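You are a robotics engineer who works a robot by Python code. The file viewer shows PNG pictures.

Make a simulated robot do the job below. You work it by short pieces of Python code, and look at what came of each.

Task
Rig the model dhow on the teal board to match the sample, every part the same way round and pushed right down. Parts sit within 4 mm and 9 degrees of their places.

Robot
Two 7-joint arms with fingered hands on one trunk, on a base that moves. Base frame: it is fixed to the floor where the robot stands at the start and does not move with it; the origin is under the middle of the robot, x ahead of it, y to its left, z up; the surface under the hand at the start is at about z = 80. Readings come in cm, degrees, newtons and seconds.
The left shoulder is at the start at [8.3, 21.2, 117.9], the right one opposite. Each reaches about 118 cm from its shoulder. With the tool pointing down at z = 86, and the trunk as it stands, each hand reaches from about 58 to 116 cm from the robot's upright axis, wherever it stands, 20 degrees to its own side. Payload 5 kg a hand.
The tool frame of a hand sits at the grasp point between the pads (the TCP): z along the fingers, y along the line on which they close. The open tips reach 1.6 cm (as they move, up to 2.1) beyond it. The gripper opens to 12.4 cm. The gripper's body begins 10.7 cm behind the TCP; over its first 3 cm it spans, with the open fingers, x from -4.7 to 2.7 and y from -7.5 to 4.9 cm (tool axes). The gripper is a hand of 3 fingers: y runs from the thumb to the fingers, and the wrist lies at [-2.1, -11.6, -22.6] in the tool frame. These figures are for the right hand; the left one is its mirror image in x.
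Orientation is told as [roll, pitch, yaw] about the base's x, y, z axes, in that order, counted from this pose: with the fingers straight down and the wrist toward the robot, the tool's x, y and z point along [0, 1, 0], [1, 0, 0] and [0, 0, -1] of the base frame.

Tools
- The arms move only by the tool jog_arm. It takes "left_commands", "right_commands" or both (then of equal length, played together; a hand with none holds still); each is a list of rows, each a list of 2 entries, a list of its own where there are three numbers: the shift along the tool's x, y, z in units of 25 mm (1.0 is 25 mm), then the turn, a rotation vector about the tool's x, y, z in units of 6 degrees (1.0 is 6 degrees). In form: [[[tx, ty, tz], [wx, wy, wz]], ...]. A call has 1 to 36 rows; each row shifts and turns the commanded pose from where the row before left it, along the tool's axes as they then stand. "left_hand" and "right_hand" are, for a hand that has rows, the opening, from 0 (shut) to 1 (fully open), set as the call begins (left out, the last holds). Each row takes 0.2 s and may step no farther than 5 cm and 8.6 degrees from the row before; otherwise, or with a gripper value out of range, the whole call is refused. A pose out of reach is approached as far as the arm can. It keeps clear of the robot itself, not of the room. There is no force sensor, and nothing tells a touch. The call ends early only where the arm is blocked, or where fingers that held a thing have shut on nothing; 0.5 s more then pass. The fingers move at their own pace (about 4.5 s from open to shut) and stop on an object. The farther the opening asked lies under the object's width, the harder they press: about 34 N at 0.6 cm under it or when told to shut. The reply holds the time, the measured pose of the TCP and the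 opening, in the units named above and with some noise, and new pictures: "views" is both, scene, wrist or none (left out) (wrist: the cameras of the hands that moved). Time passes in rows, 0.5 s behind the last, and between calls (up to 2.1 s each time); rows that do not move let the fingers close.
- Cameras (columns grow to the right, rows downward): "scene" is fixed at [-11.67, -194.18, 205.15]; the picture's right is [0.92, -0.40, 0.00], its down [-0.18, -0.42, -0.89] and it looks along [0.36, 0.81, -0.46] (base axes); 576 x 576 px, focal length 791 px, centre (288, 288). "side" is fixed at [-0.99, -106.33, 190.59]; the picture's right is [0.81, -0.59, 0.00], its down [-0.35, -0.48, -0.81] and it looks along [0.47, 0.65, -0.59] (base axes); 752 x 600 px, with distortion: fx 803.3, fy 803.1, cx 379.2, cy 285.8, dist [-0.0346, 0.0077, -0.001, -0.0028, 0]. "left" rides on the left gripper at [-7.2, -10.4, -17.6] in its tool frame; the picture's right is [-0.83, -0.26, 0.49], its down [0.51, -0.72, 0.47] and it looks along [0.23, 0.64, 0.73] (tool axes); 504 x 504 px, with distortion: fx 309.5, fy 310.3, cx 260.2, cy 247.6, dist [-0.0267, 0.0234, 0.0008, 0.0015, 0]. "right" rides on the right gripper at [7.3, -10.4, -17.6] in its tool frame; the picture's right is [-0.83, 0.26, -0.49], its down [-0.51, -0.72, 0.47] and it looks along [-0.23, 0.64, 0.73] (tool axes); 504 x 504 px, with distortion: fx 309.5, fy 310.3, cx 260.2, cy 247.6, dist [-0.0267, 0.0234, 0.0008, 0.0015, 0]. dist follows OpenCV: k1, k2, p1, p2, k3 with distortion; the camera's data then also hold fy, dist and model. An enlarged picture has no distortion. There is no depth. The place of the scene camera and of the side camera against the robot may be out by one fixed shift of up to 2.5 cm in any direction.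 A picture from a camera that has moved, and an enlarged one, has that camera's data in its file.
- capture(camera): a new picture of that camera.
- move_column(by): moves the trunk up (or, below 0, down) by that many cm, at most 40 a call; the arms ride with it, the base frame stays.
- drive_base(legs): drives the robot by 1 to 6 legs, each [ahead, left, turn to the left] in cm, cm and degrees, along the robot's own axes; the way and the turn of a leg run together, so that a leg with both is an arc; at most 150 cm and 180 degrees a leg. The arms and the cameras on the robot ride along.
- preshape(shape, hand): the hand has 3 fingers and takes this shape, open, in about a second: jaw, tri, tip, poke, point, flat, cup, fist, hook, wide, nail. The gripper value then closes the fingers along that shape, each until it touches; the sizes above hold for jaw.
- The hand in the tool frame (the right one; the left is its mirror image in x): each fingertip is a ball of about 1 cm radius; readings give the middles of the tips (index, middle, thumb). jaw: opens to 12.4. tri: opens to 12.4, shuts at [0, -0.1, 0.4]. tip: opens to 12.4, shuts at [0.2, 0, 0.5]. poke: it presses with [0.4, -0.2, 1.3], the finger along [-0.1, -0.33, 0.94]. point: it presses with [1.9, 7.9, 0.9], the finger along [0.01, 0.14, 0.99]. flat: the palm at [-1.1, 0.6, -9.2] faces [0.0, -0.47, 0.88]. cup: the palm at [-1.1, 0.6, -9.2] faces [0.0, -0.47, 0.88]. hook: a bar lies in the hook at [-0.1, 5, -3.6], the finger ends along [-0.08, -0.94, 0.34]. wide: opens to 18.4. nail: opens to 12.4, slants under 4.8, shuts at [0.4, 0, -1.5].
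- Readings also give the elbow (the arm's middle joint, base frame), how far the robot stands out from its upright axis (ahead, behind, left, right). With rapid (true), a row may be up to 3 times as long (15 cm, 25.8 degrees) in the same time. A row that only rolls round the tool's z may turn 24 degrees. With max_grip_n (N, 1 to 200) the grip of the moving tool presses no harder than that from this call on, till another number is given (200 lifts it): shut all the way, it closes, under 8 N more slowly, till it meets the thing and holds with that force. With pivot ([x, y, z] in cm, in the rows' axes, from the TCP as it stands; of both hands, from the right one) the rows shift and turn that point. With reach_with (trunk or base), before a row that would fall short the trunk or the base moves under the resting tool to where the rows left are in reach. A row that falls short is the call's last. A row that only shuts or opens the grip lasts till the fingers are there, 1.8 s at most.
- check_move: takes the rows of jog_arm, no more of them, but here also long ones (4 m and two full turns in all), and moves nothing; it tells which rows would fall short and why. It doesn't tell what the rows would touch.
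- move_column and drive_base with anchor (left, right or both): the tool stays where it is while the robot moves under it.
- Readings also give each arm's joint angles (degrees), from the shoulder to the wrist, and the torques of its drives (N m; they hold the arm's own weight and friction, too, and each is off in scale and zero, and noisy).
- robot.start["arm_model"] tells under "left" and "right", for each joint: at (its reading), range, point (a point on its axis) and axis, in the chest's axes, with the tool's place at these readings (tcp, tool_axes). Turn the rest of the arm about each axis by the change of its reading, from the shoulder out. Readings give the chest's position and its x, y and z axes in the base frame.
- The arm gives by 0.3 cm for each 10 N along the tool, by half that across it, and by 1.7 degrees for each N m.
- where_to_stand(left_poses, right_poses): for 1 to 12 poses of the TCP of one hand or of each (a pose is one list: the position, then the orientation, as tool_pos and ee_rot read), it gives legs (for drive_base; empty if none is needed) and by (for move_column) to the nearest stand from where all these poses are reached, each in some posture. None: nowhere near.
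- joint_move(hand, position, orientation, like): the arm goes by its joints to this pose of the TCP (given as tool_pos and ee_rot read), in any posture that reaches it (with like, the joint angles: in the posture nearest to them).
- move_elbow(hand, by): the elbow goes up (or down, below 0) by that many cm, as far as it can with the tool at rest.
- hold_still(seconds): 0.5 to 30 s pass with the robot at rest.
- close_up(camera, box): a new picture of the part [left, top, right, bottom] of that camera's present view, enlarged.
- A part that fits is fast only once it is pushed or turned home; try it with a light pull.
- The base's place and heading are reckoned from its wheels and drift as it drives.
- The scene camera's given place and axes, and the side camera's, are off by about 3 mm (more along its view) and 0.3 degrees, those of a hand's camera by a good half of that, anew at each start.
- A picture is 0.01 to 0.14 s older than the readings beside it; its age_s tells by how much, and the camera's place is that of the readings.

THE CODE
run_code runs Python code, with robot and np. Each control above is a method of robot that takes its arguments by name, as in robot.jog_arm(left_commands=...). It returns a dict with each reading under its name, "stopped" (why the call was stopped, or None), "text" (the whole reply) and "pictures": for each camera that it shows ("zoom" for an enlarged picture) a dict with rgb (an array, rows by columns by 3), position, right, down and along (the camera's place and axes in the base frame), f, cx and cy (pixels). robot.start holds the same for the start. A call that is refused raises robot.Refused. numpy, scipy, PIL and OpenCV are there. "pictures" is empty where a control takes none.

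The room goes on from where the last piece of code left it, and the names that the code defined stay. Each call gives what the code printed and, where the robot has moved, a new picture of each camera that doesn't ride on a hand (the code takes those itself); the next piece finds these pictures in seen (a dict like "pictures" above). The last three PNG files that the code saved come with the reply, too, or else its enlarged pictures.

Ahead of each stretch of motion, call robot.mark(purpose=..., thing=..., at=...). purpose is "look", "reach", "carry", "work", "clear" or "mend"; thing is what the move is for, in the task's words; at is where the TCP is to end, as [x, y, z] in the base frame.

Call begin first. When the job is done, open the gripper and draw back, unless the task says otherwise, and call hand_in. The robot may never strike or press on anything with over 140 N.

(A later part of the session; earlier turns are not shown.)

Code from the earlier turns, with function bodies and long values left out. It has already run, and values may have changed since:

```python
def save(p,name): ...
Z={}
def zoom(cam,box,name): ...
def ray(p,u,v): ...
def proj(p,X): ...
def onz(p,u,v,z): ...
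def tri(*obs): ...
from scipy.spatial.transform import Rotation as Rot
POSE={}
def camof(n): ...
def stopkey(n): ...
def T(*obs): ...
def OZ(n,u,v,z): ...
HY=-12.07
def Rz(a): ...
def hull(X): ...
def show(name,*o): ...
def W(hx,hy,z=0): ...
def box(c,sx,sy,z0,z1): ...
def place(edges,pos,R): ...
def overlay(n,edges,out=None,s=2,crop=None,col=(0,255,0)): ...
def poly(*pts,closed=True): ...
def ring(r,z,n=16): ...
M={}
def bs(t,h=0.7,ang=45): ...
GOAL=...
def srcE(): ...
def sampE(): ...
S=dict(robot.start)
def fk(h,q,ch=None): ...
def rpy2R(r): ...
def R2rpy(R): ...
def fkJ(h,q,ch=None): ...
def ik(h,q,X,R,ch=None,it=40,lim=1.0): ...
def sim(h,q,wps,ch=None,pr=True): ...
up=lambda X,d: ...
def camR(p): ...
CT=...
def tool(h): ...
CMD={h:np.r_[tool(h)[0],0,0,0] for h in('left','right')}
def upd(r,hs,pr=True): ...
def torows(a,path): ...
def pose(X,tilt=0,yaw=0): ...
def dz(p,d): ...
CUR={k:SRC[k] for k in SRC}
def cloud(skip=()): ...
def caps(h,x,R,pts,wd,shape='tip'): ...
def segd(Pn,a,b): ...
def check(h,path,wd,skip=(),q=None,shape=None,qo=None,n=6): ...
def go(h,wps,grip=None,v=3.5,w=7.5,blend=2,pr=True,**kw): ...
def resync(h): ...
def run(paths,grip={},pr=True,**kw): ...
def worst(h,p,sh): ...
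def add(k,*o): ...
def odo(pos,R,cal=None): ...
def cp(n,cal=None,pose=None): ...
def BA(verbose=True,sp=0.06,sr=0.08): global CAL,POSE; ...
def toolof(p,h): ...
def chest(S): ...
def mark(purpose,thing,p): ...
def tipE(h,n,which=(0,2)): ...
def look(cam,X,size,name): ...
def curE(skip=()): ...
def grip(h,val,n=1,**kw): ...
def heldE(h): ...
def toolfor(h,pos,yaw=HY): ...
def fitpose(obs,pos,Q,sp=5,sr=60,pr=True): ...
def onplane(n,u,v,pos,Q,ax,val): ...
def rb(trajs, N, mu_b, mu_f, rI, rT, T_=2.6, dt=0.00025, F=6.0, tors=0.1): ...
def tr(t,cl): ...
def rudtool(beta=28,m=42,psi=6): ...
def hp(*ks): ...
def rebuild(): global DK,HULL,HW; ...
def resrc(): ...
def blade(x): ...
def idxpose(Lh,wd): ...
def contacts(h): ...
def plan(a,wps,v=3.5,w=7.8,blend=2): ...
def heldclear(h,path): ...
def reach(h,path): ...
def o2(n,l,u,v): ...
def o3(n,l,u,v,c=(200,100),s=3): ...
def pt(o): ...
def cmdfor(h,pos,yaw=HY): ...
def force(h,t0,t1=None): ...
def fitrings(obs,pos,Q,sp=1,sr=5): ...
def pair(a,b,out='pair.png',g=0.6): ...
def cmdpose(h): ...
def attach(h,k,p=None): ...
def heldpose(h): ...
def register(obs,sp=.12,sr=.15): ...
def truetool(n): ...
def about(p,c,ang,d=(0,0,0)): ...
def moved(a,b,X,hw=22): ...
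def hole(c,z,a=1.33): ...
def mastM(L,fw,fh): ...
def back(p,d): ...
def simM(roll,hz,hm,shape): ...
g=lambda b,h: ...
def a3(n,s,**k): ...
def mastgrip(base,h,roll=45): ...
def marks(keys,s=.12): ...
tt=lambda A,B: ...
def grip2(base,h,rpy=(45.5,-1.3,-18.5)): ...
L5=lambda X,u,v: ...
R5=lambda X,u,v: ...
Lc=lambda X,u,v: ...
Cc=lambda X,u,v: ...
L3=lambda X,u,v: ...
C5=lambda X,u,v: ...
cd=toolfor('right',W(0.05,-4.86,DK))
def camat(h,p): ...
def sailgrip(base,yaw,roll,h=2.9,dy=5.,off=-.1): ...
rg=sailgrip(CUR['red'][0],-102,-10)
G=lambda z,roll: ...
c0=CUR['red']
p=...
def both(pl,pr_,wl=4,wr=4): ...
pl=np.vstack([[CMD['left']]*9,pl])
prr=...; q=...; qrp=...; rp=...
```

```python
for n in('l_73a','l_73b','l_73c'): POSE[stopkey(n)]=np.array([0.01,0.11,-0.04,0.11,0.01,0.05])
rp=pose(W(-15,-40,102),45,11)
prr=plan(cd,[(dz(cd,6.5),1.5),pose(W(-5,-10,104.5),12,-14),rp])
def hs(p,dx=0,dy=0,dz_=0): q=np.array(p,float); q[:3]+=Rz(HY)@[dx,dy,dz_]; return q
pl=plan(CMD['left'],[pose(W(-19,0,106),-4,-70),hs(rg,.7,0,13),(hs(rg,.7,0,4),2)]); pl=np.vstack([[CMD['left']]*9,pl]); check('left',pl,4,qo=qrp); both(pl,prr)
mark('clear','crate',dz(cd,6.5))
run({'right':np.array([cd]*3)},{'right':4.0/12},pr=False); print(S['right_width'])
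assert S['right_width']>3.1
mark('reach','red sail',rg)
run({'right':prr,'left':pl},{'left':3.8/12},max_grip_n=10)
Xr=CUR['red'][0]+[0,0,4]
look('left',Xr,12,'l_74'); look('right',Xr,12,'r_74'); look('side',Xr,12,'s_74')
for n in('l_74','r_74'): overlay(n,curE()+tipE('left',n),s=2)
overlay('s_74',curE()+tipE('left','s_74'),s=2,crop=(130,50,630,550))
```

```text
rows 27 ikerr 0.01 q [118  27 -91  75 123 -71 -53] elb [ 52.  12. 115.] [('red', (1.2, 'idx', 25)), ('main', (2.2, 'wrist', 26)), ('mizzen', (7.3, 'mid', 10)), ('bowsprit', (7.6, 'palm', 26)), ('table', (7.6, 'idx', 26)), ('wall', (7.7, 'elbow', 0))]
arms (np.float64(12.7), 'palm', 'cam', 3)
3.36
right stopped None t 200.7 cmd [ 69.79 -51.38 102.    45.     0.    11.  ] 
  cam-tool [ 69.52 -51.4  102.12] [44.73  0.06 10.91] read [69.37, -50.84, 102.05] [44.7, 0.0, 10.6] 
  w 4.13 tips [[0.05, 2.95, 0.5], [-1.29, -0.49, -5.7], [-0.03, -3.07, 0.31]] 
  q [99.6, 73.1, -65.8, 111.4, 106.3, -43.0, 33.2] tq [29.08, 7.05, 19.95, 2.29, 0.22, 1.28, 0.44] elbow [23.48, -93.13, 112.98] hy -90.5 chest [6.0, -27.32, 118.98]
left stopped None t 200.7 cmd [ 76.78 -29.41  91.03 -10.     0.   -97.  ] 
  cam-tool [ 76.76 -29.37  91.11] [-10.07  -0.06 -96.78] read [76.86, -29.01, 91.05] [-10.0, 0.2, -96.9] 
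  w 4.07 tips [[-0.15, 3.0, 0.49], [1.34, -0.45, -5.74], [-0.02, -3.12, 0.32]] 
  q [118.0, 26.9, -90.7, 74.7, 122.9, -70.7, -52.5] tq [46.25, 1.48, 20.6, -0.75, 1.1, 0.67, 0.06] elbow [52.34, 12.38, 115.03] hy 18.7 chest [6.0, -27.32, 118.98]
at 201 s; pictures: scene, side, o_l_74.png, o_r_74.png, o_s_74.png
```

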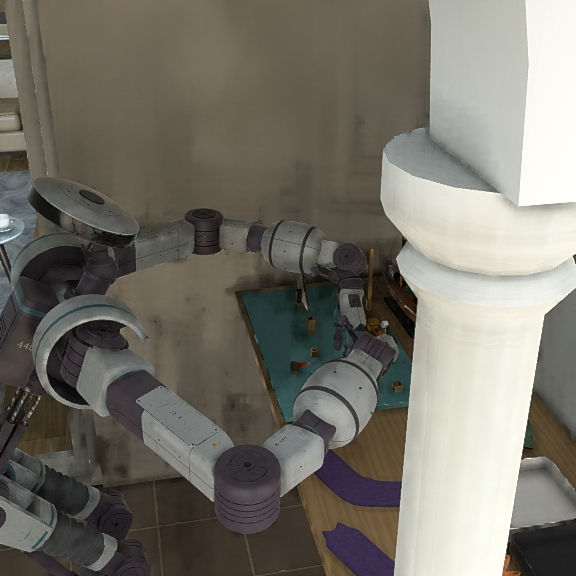

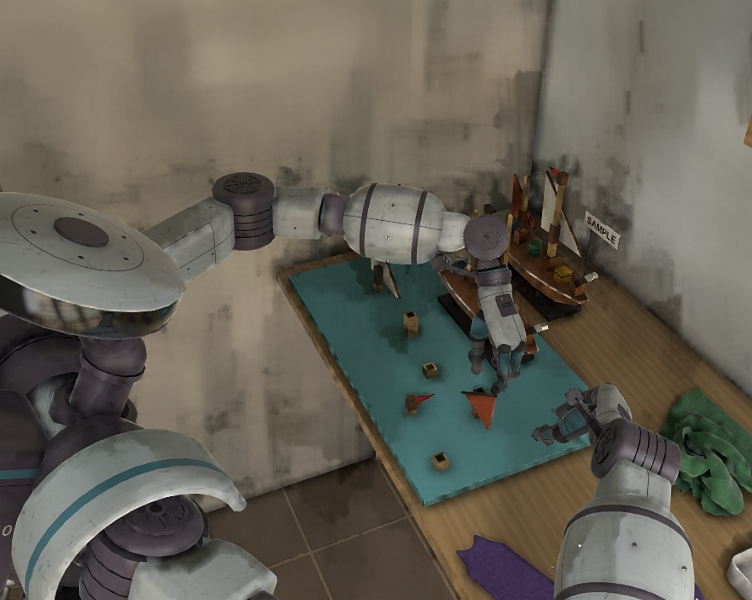

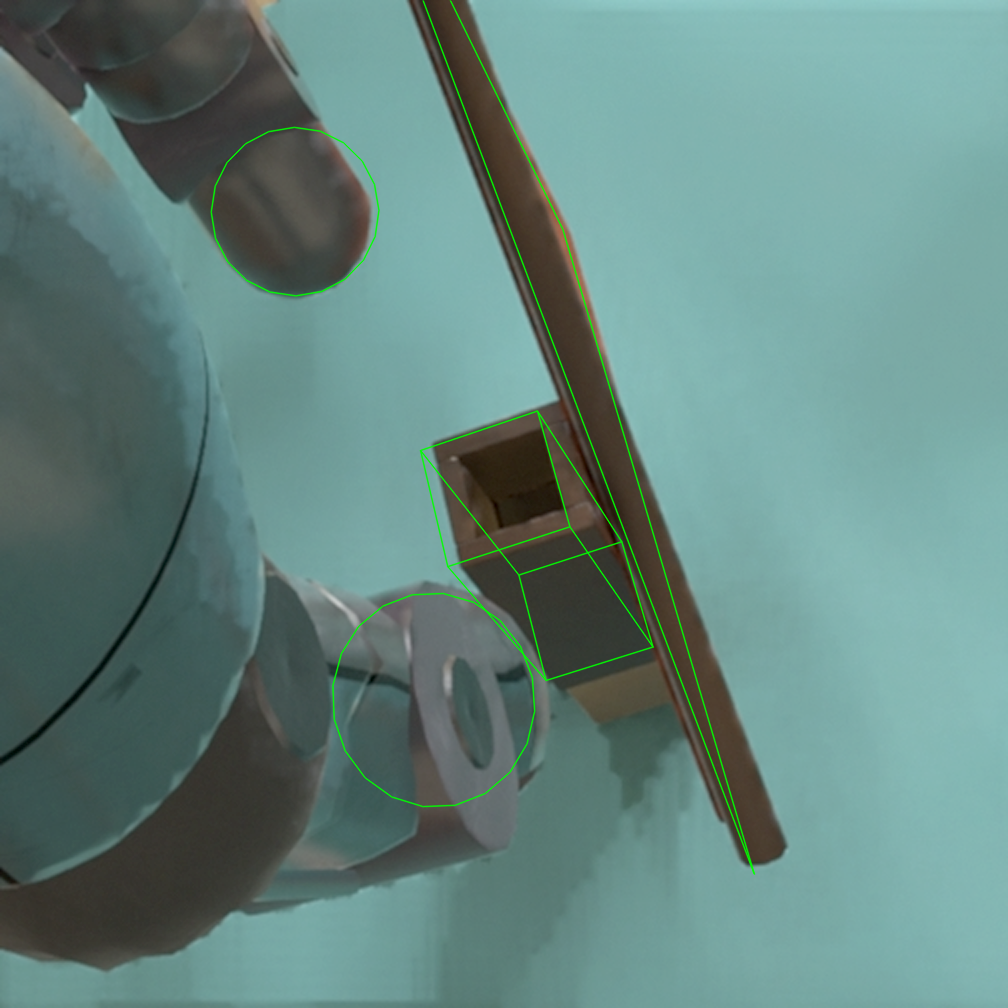

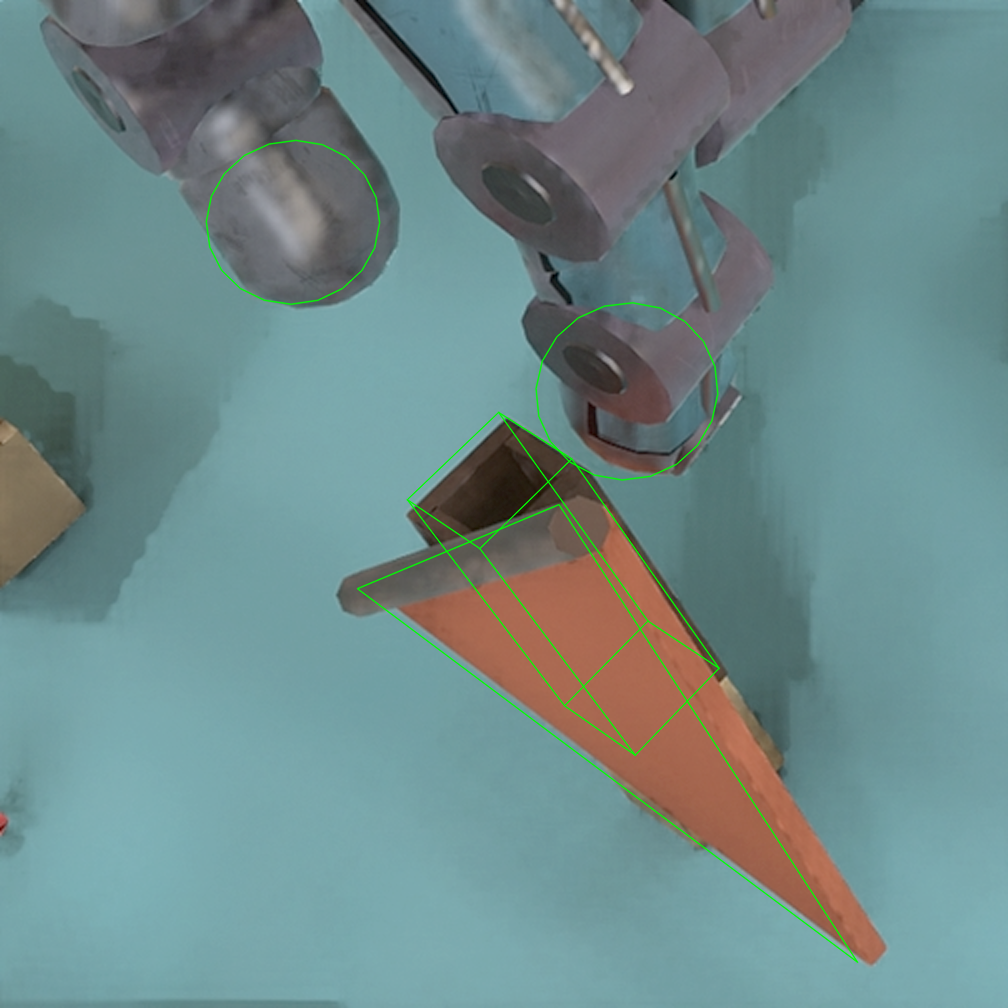

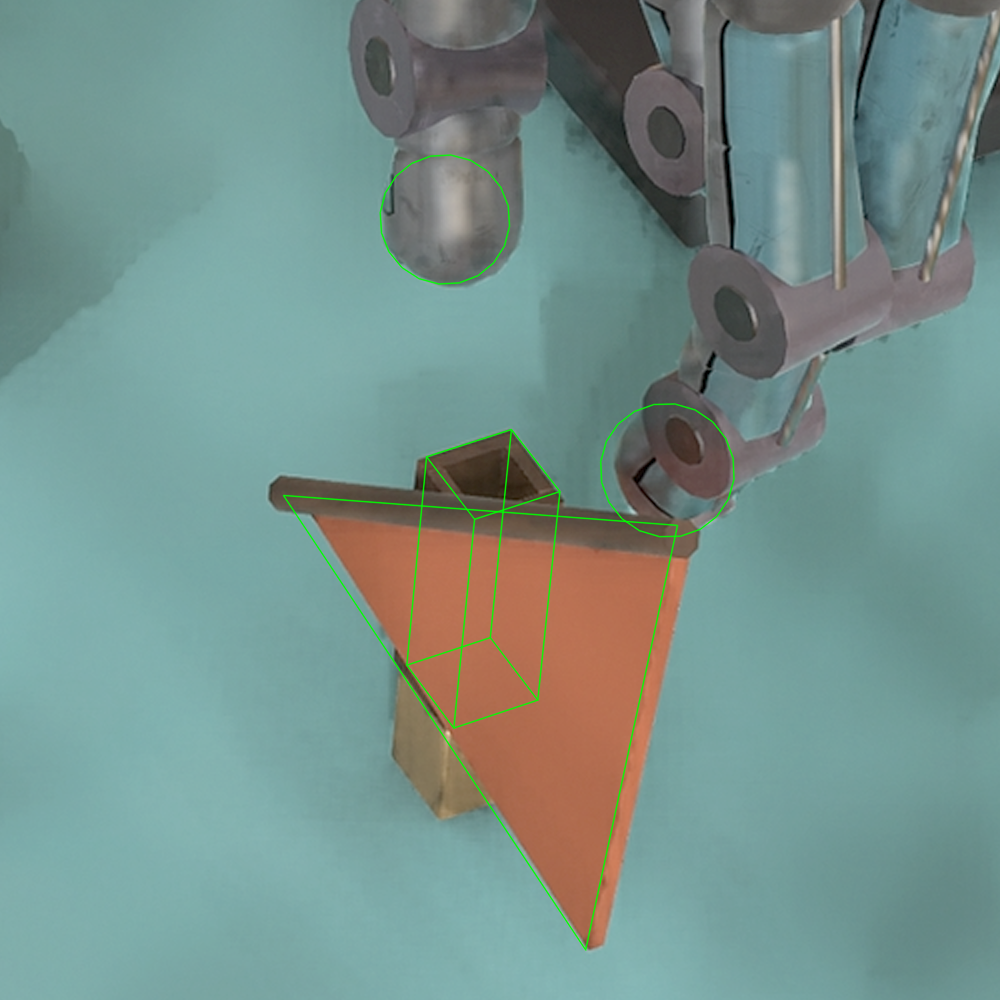

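```python
def cmdcam(n):
    """put a hand picture's camera at the commanded pose"""
    h=camof(n); x,R=toolof(Z[n],h); xc,Rc=cmdpose(h); dR=Rc@R.T; c0=cp(n,None,{})['position']
    POSE[stopkey(n)]=np.r_[xc+dR@(c0-x)-c0,np.degrees(Rot.from_matrix(dR).as_rotvec())]; print('cmdcam',POSE[stopkey(n)])
cmdcam('l_74')
a=.81; S2=lambda X,u,v:o3('s_74',X,u,v,(130,50),2)
ol=[o2('l_74',(-a,a,4.5),432,443),o2('l_74',(a,a,4.5),562,400),o2('l_74',(-a,-a,4.5),460,564),o2('l_74',(a,-a,4.5),597,518),o2('l_74',(-a,-a,0),560,691)]
oo=[o2('r_74',(-a,-a,4.5),505,420),o2('r_74',(a,-a,4.5),407,516),o2('r_74',(-a,a,4.5),580,470),o2('r_74',(-a,a,0),727,676),S2((-a,-a,4.5),511,429),S2((a,-a,4.5),418,461),S2((-a,a,4.5),562,496)]
rpos,rQ=fitpose(ol+oo,*CUR['red'],sp=.3,sr=1.5); print(hull(rpos),hull(rpos+rQ@[0,0,3]))
look('right',W(-4,-2,108),22,'r_74b'); look('scene',W(-4,-2,108),22,'c_74b')
```

```text
cmdcam [ 0.04 -0.05 -0.08  0.06 -0.08 -0.22]
shift [-0.09  0.05 -0.13] turn [ 1.2  -0.61  0.29] sd [0.04 0.05 0.03 0.65 0.55 0.85] px [2.6 4.7 2.  4.7 3.3 3.5 3.4 1.5 2.4 3.8 2.7 4.2]
[-13.92 -16.95  83.69] [-13.93 -17.01  86.69]
at 201 s; pictures: r_74b.png, c_74b.png
```

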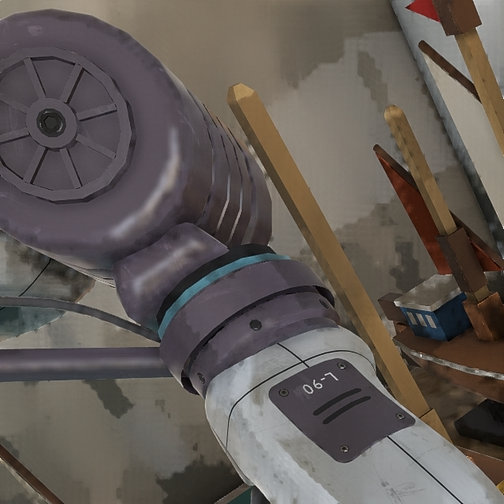

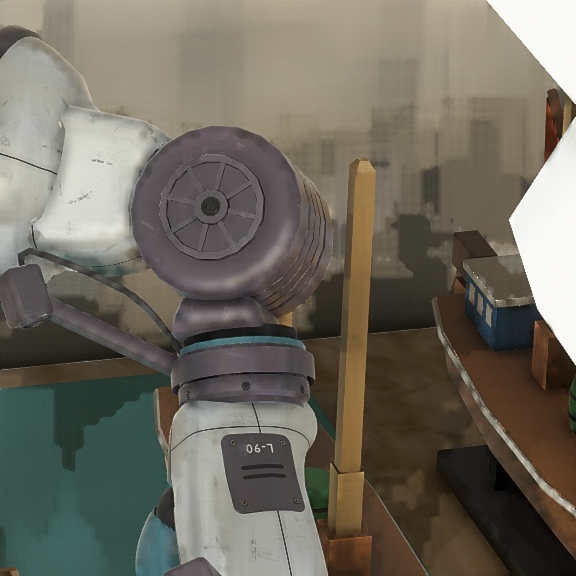

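```python
M['red']=box((0,0),1.62,1.62,0,4.55)+poly((1.25,-4,1.05),(1.15,5.7,.1),(1.3,6.8,10))
CUR['red']=(W(-13.93,-17.0,83.7),HY+180)
rg=sailgrip(CUR['red'][0],-102,-10,h=2.9,off=-.27); print(rg)
go('left',[hs(rg,.35,0,.8),rg],grip=2.7/12,v=.7,blend=1,pr=False)
look('left',Xr,10,'l_75'); cmdcam('l_75')
grip('left',0,max_grip_n=9,pr=False)
if S['left_width']>1.9: grip('left',0,pr=False)
print(S['left_width'],S['left_fingertips'])
look('left',Xr,10,'l_76'); look('right',Xr,12,'r_76'); look('side',Xr,12,'s_76'); cmdcam('l_76')
pair('l_75','l_76'); overlay('r_76',curE(),s=2); overlay('s_76',curE(),s=2,crop=(130,50,630,550))
```

```text
[ 76.15 -29.3   86.91 -10.     0.   -97.  ]
cmdcam [-0.01  0.   -0.12 -0.02 -0.01 -0.29]
1.21 [[-0.32, 1.38, 0.51], [1.38, -0.48, -6.37], [-0.03, -1.82, 0.33]]
cmdcam [ 0.01 -0.02 -0.14 -0.02  0.   -0.29]
at 204 s; pictures: scene, side, pair.png, o_r_76.png, o_s_76.png
```

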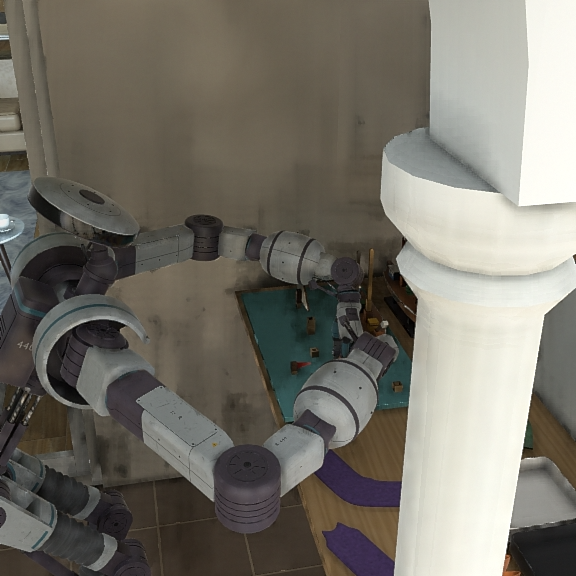

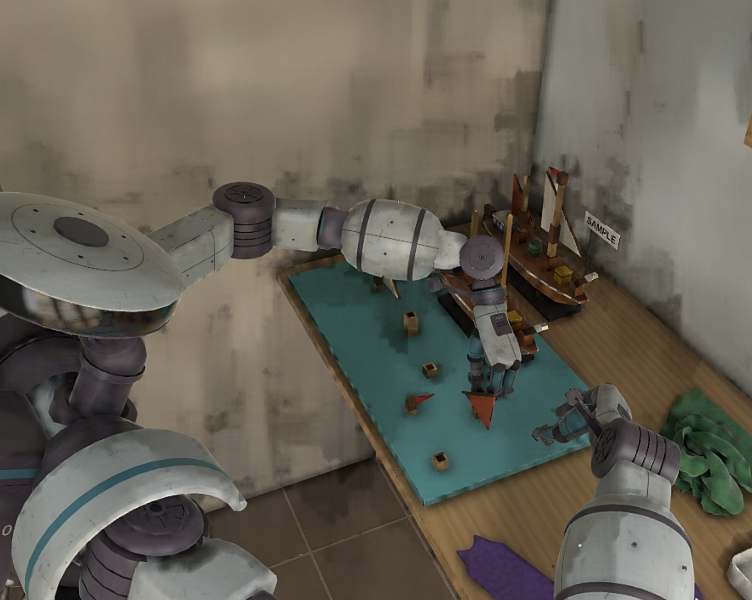

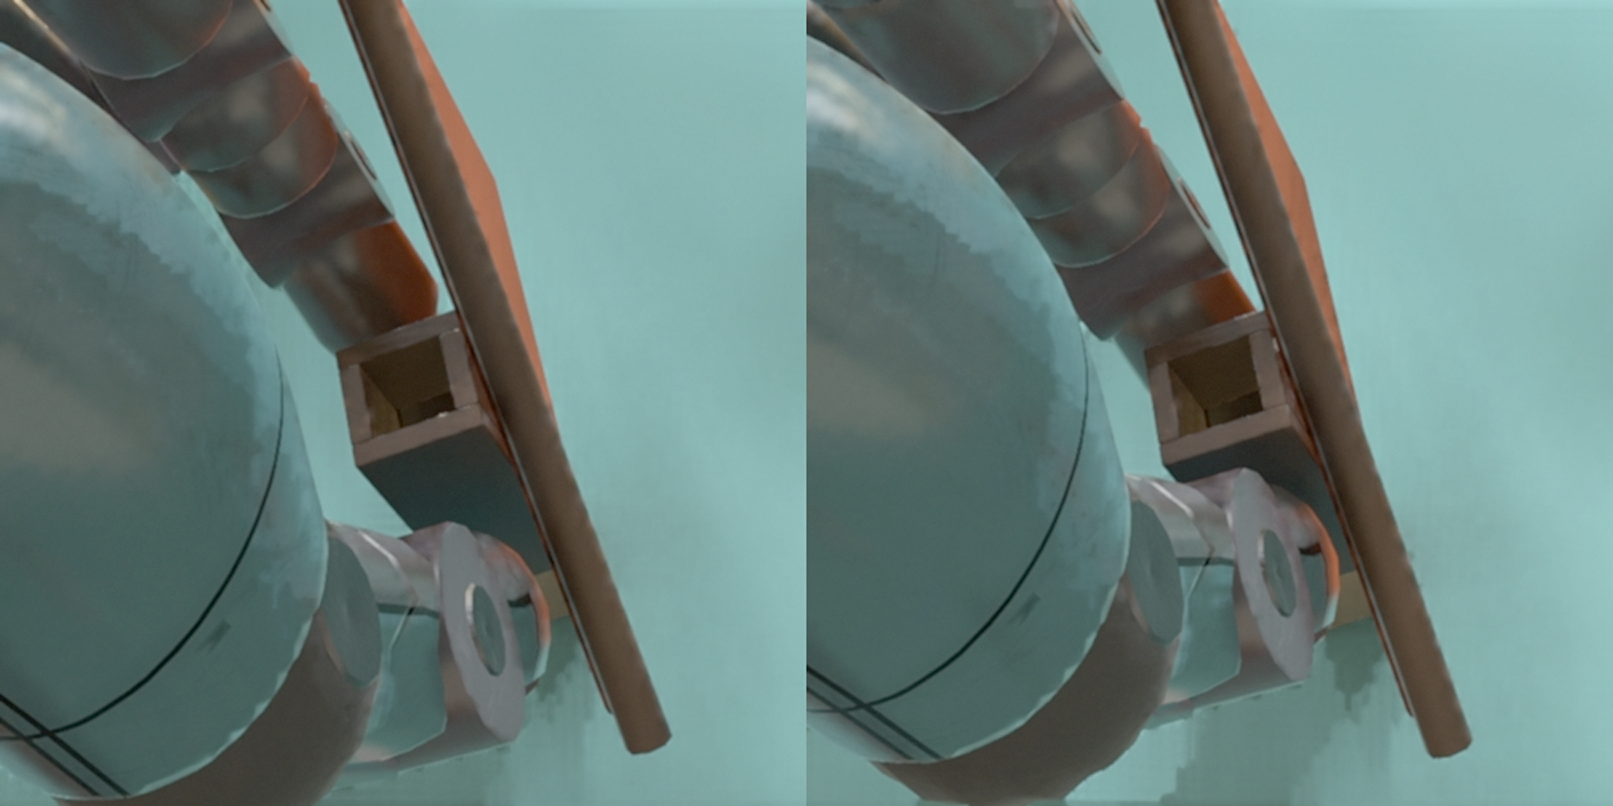

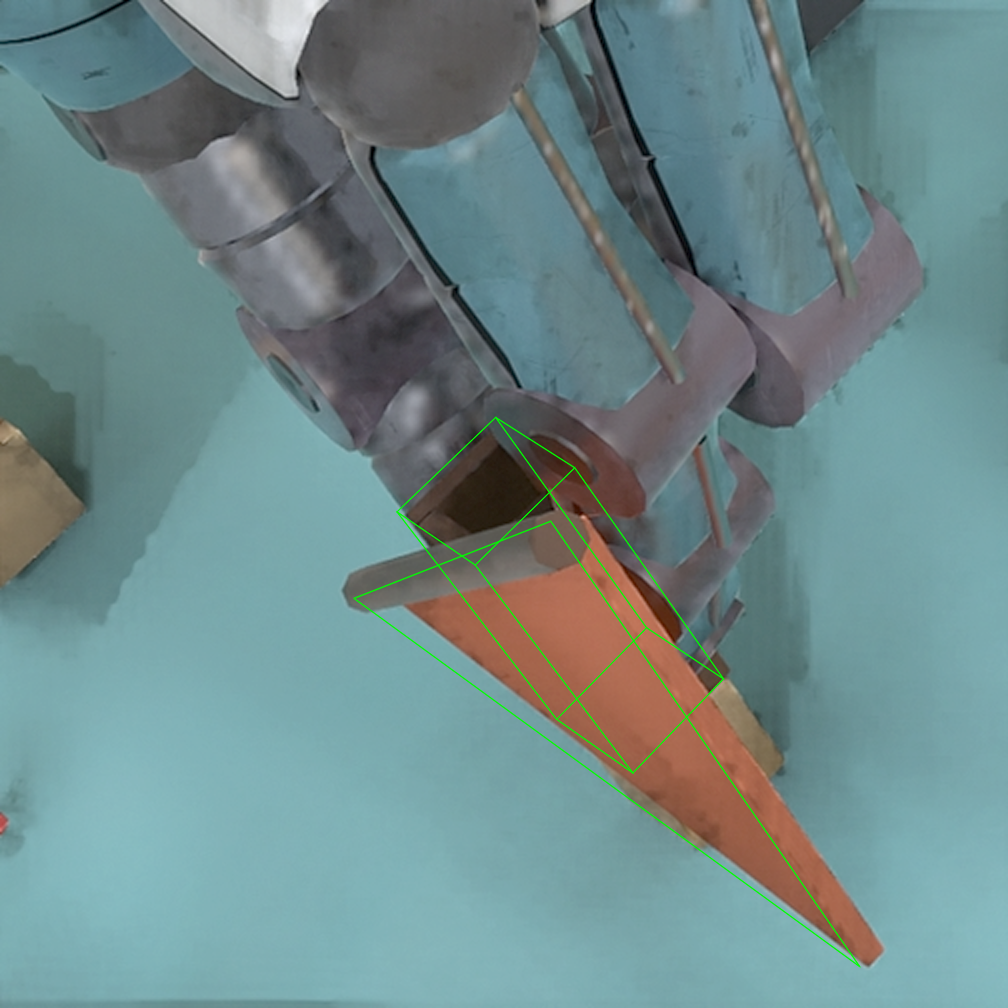

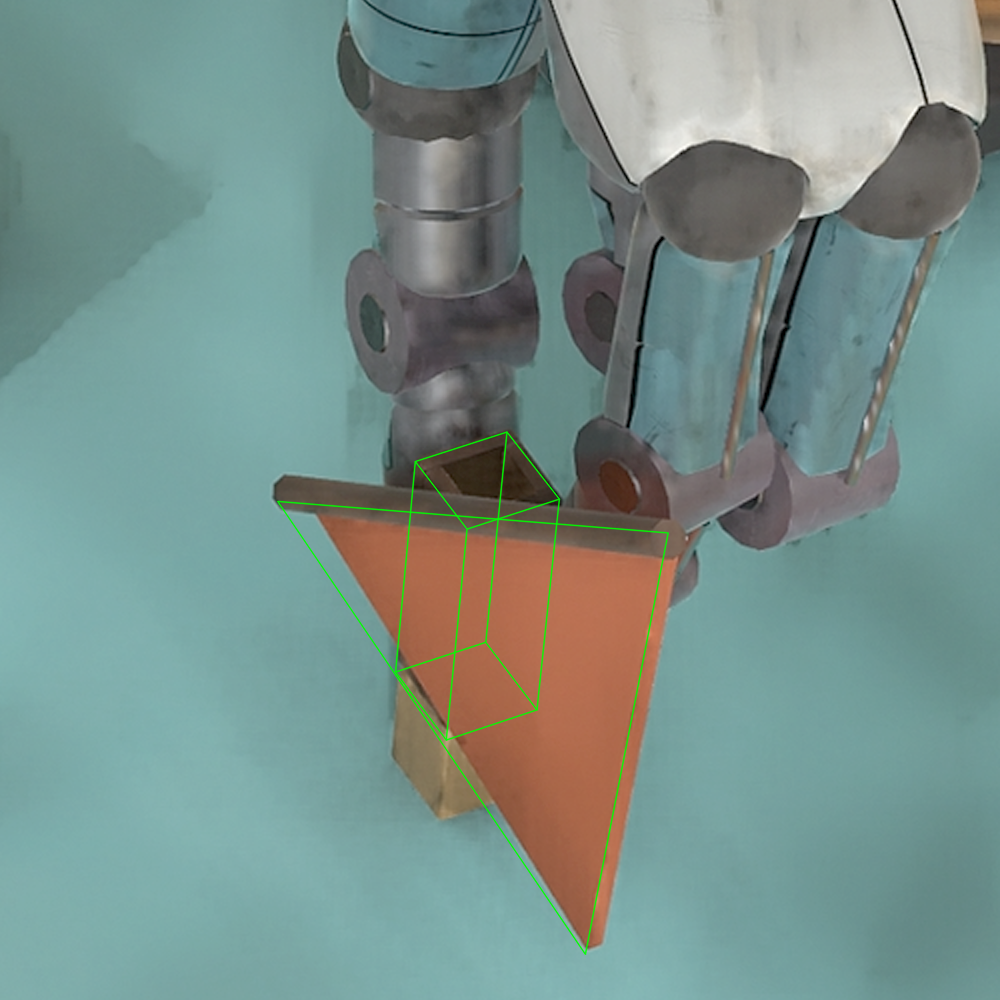

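```python
zt_=T(('l_73a',)+o2(0,0,484,470)[2:],('s_62',393,69)); print(hull(zt_[0]),zt_[1]); ztip=zt_[0]
attach('left','red')
hov=toolfor('left',ztip+[0,0,1.3]); print(hov)
wps=[(dz(rg,4),.8),(dz(rg,6),2),pose(W(-19,-15,102),-10,-85),pose(W(-18,-3,112),-10,-12),pose(W(-9,11,114),-10,62),dz(hov,1.5),(hov,.8)]
path=plan(CMD['left'],wps,v=3,w=7.5); check('left',path,1.5,skip=['red']); heldclear('left',path); assert reach('left',path)
mark('carry','red sail',toolfor('left',W(*GOAL['red'])))
run({'left':path})
X=ztip+[0,0,2]
look('left',X,10,'l_77'); look('right',X,5,'r_77'); look('side',X,5,'s_77'); look('scene',X,5,'c_77')
EE=heldE('left')+place(M['mizzen'],ztip-[0,0,17.35],HY)
overlay('l_77',EE,s=2); overlay('r_77',EE,s=3,crop=(80,50,430,430)); overlay('s_77',EE,s=3,crop=(200,80,550,440))
```

```text
[  0.03  12.08 107.28] [0.0, 0.0]
held [ 0.04 -0.12  3.25] at hull [-13.93 -17.    83.7 ] tilt [  -0.    0. -180.]
[ 94.87  -3.4  111.79 -10.     0.    83.  ]
rows 36 ikerr 0.01 q [ 145   24 -114   65   79  -97  121] elb [ 50.   9. 135.] [('main', (2.7, 'wrist', 0)), ('mizzen', (3.1, 'thumb', 35)), ('table', (3.7, 'idx', 0)), ('bowsprit', (6.9, 'palm', 0)), ('pennant', (7.1, 'thumb', 0)), ('hull', (9.0, 'flange', 0))]
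held clear [('mizzen', (1.2, 35)), ('pennant', (5.2, 0)), ('main', (7.2, 31)), ('hull', (12.8, 2))]
every row is in reach
left stopped None t 211.8 cmd [ 94.87  -3.4  111.79 -10.     0.    83.  ] 
  cam-tool [ 94.93  -3.32 111.9 ] [-9.8  -0.05 83.08] read [94.84, -3.04, 111.74] [-9.8, 0.1, 82.9] 
  w 1.09 tips [[-0.32, 1.5, 0.44], [1.16, -0.34, -7.04], [-0.14, -1.85, 0.42]] 
  q [144.3, 23.4, -113.6, 64.3, 78.3, -97.8, 120.8] tq [48.98, 0.7, 15.78, -9.06, -1.18, 0.12, -0.09] elbow [49.86, 9.54, 134.33] hy 15.4 chest [5.98, -27.25, 118.92]
at 212 s; pictures: scene, side, o_l_77.png, o_r_77.png, o_s_77.png
```

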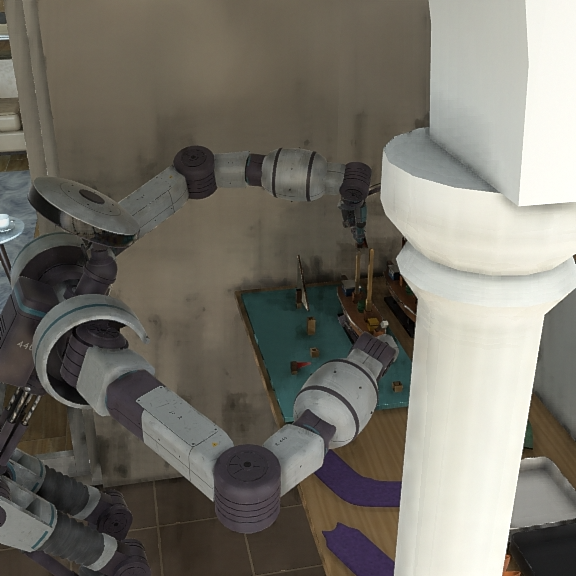

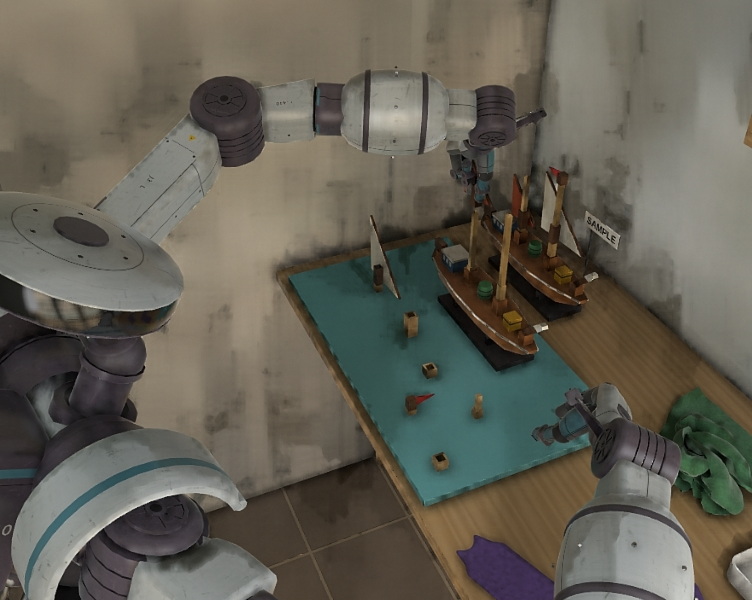

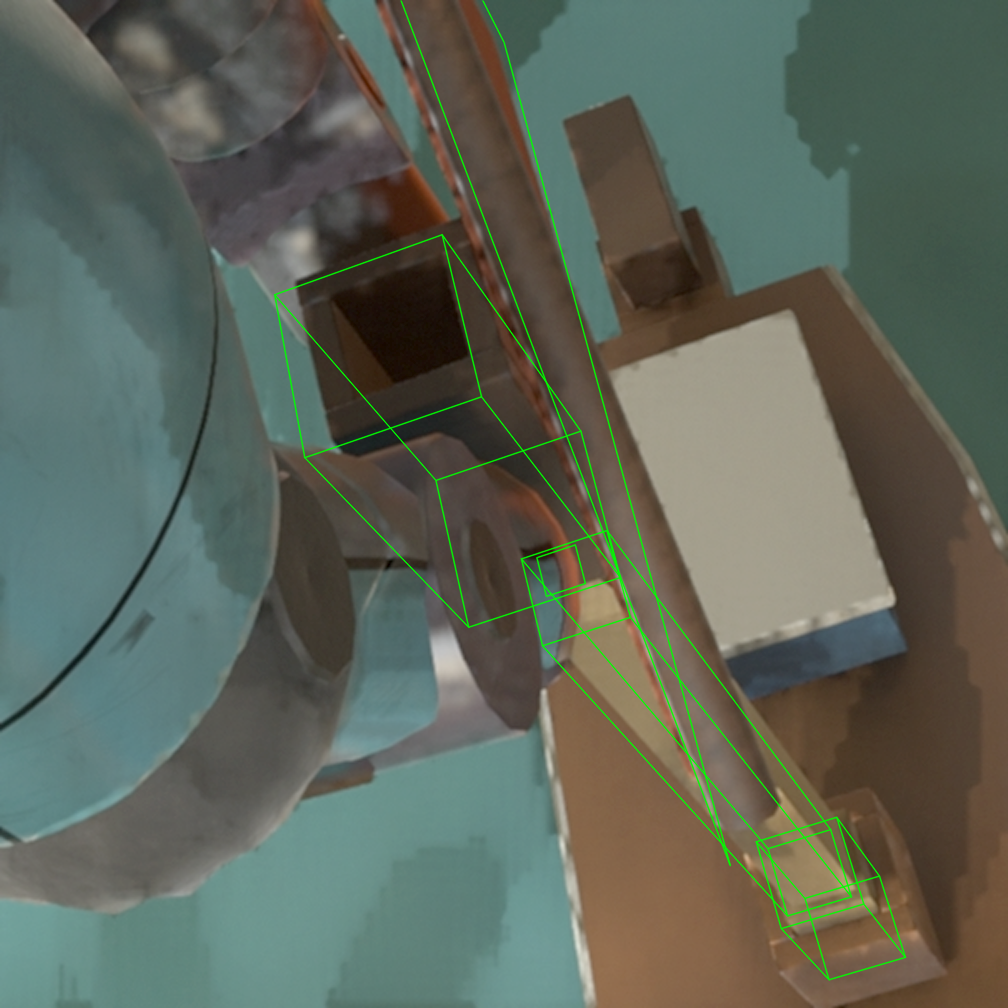

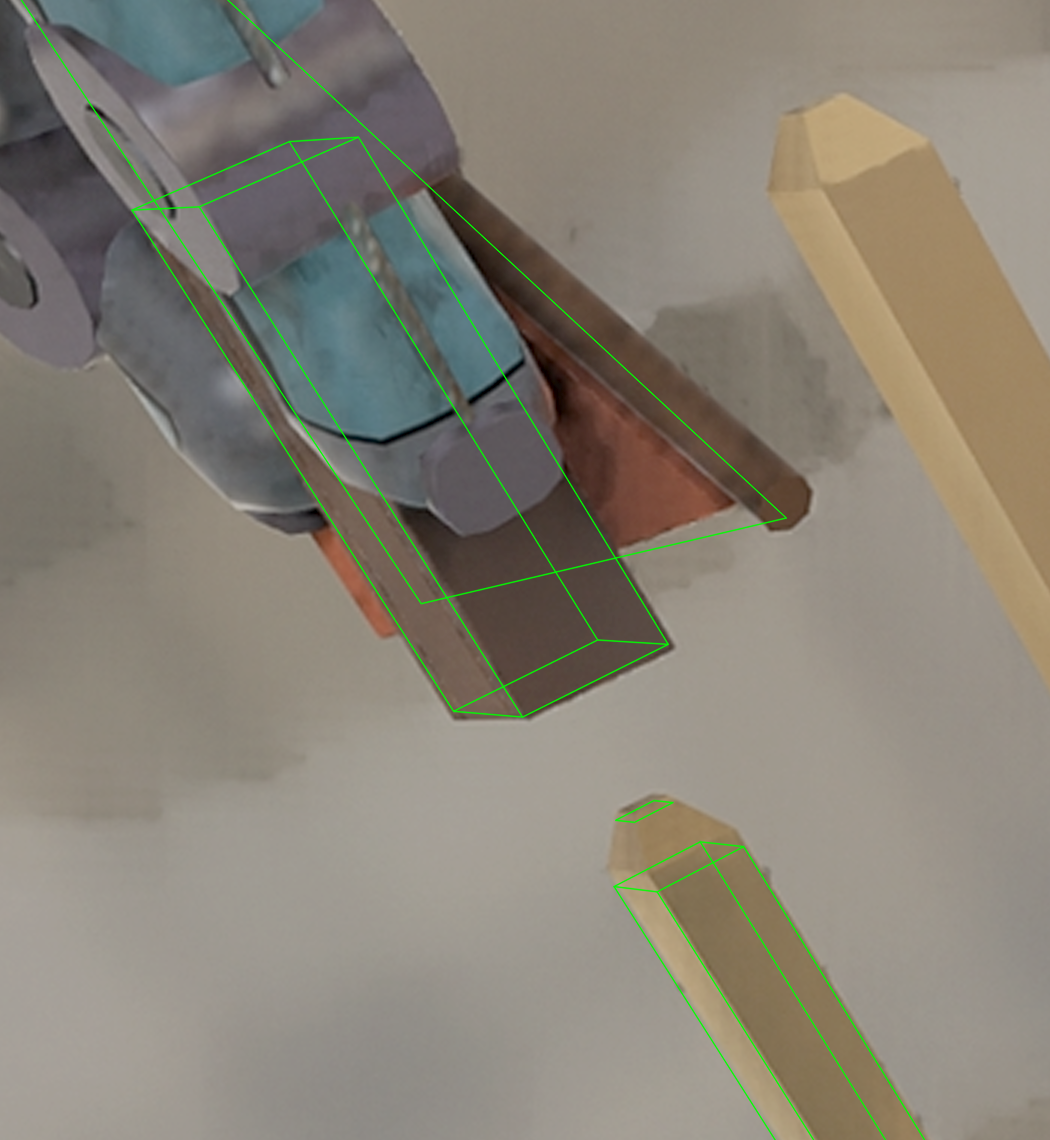

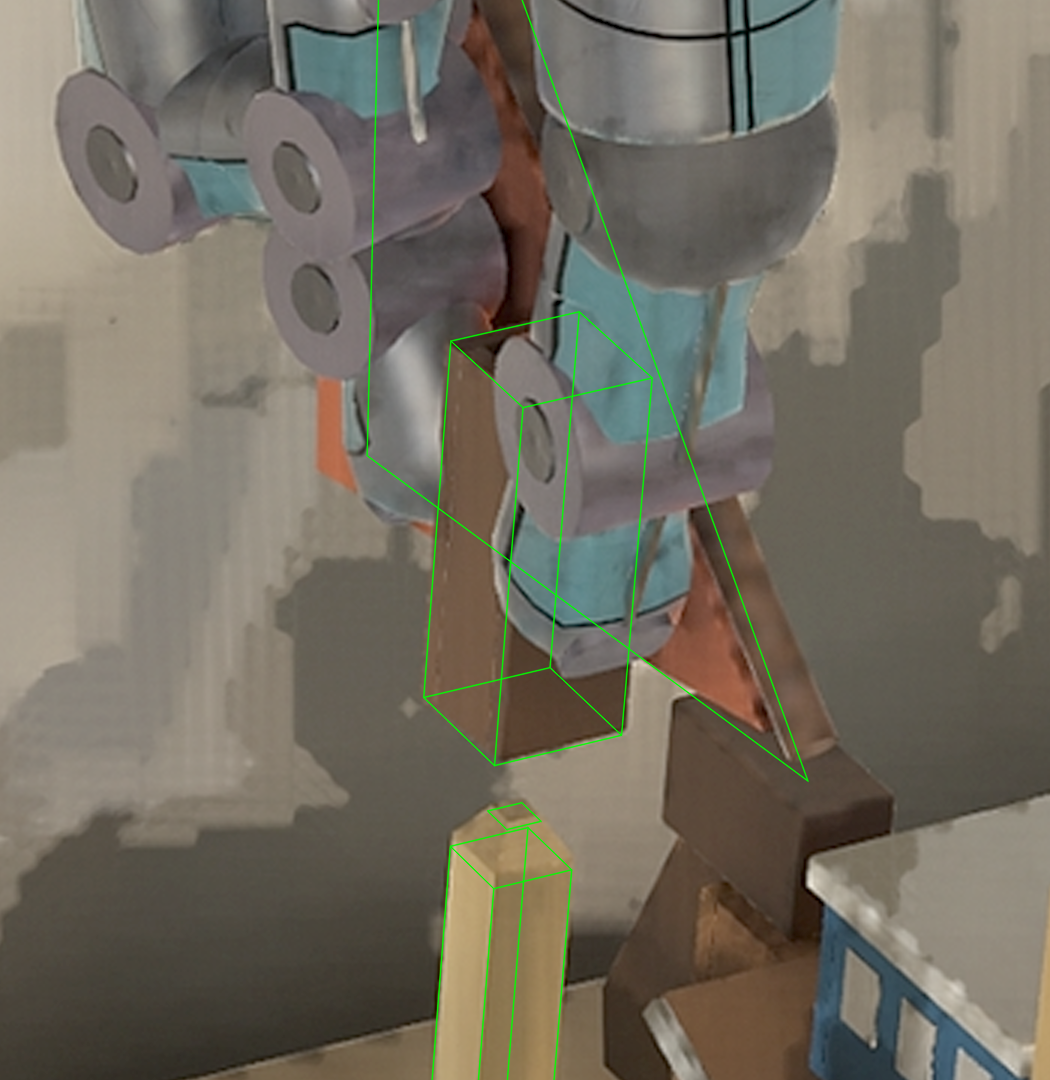

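```python
R3=lambda X,u,v:o3('r_77',X,u,v,(80,50),3); S3=lambda X,u,v:o3('s_77',X,u,v,(200,80),3)
register([R3(ztip,642,804)]*6)
register([o2('l_77',W(.06-.645,11.98-.645,93.93),792,938),o2('l_77',W(.06+.645,11.98-.645,93.93),876,912)]*4); truetool('l_77')
print('tip side',proj(cp('s_77'),ztip),S3(0,513,816)[2:])
ol=[o2('l_77',(-a,a,4.55),297,282),o2('l_77',(a,a,4.55),463,218),o2('l_77',(-a,-a,4.55),331,443),o2('l_77',(a,-a,4.55),505,378)]
oo=[R3((-a,a,0),456,719),R3((-a,-a,0),527,720),R3((a,-a,0),675,648),S3((-a,a,0),424,697),S3((-a,-a,0),497,763),S3((a,-a,0),624,731),S3((-a,a,4.55),450,341)]
p1,Q1=fitpose(ol+oo*2,*heldpose('left'),sp=.3,sr=2); print(hull(p1),hull(ztip))
p2,Q2=fitpose(oo*2,*heldpose('left'),sp=.3,sr=2); print(hull(p2))
print('main tip',hull(T(('l_73b',)+o2(0,0,450,293)[2:],('r_77',)+R3(0,813,104)[2:])[0]))
```

```text
reg [-0.01  0.   -0.02 -0.03  0.02  0.01] [0. 0. 0. 0. 0. 0.]
reg [-0.06  0.07  0.02  0.08  0.06  0.01] [0.4 0.4 0.4 0.4 0.4 0.4 0.4 0.4]
true-cmd [-0.01  0.18  0.15] [ 0.26 -0.12  0.09]
tip side [370.95 351.54] (370.66666666666663, 351.6666666666667)
shift [ 0.13  0.17 -0.13] turn [-0.44  0.3   1.03] sd [0.04 0.05 0.02 0.59 0.54 0.77] px [0.4 1.2 0.7 0.5 2.1 1.5 1.  1.2 1.3 1.9 0.9 2.1 1.5 1.  1.2 1.3 1.9 0.9]
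[  0.12  12.28 108.45] [  0.03  12.08 107.28]
shift [ 0.12  0.16 -0.13] turn [-0.28  0.49  0.92] sd [0.05 0.06 0.03 0.89 0.86 1.28] px [2.2 1.4 0.8 1.1 1.3 2.  0.2 2.2 1.4 0.8 1.1 1.3 2.  0.2]
[  0.12  12.27 108.45]
main tip [  0.04   0.12 113.29]
at 212 s; pictures: none, as the robot has not moved
```

```python
attach('left','red',(p1,Q1)); contacts('left')
Tz=lambda d: toolfor('left',ztip+[0,0,d])
tq0=S['left_joint torques']
go('left',[(Tz(.4),.35),(Tz(-1),.25),(Tz(-2),.4)],w=1,blend=1); print(force('left',tq0))
X=ztip
look('left',X,10,'l_78'); look('right',X,5,'r_78'); look('side',X,5,'s_78')
EE=heldE('left')+place(M['mizzen'],ztip-[0,0,17.35],HY)
pair('l_77','l_78'); overlay('r_78',EE,s=3,crop=(80,50,430,430)); overlay('s_78',EE,s=3,crop=(200,80,550,440))
```

```text
held [-0.05  0.06  3.4 ] at hull [  0.12  12.28 108.45] tilt [-0.5   0.19  1.03]
tips in part frame [array([-0.35,  1.39,  2.97]), array([-3.  , -0.7 , 10.06]), array([-0.3 , -1.96,  2.93])]
tool axes in part frame (cols)
 [[-0.98 -0.07  0.18]
 [-0.07  1.    0.02]
 [-0.18  0.01 -0.98]]
left stopped None t 214.5 cmd [ 94.72  -3.59 108.62 -10.24  -0.48  81.97] 
  cam-tool [ 94.86  -3.42 108.75] [-10.48  -0.55  82.13] read [94.78, -3.3, 108.7] [-10.4, -0.4, 81.8] 
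  w 1.08 tips [[-0.32, 1.5, 0.44], [1.16, -0.34, -7.04], [-0.14, -1.85, 0.42]] 
  q [143.3, 24.3, -114.7, 67.4, 77.3, -95.6, 123.2] tq [47.67, 0.7, 15.04, -9.24, -1.19, -0.17, -0.19] elbow [50.07, 10.12, 133.4] hy 16.0 chest [6.04, -27.34, 118.91]
[ 0.54 -0.86  1.13]
at 215 s; pictures: scene, side, pair.png, o_r_78.png, o_s_78.png
```

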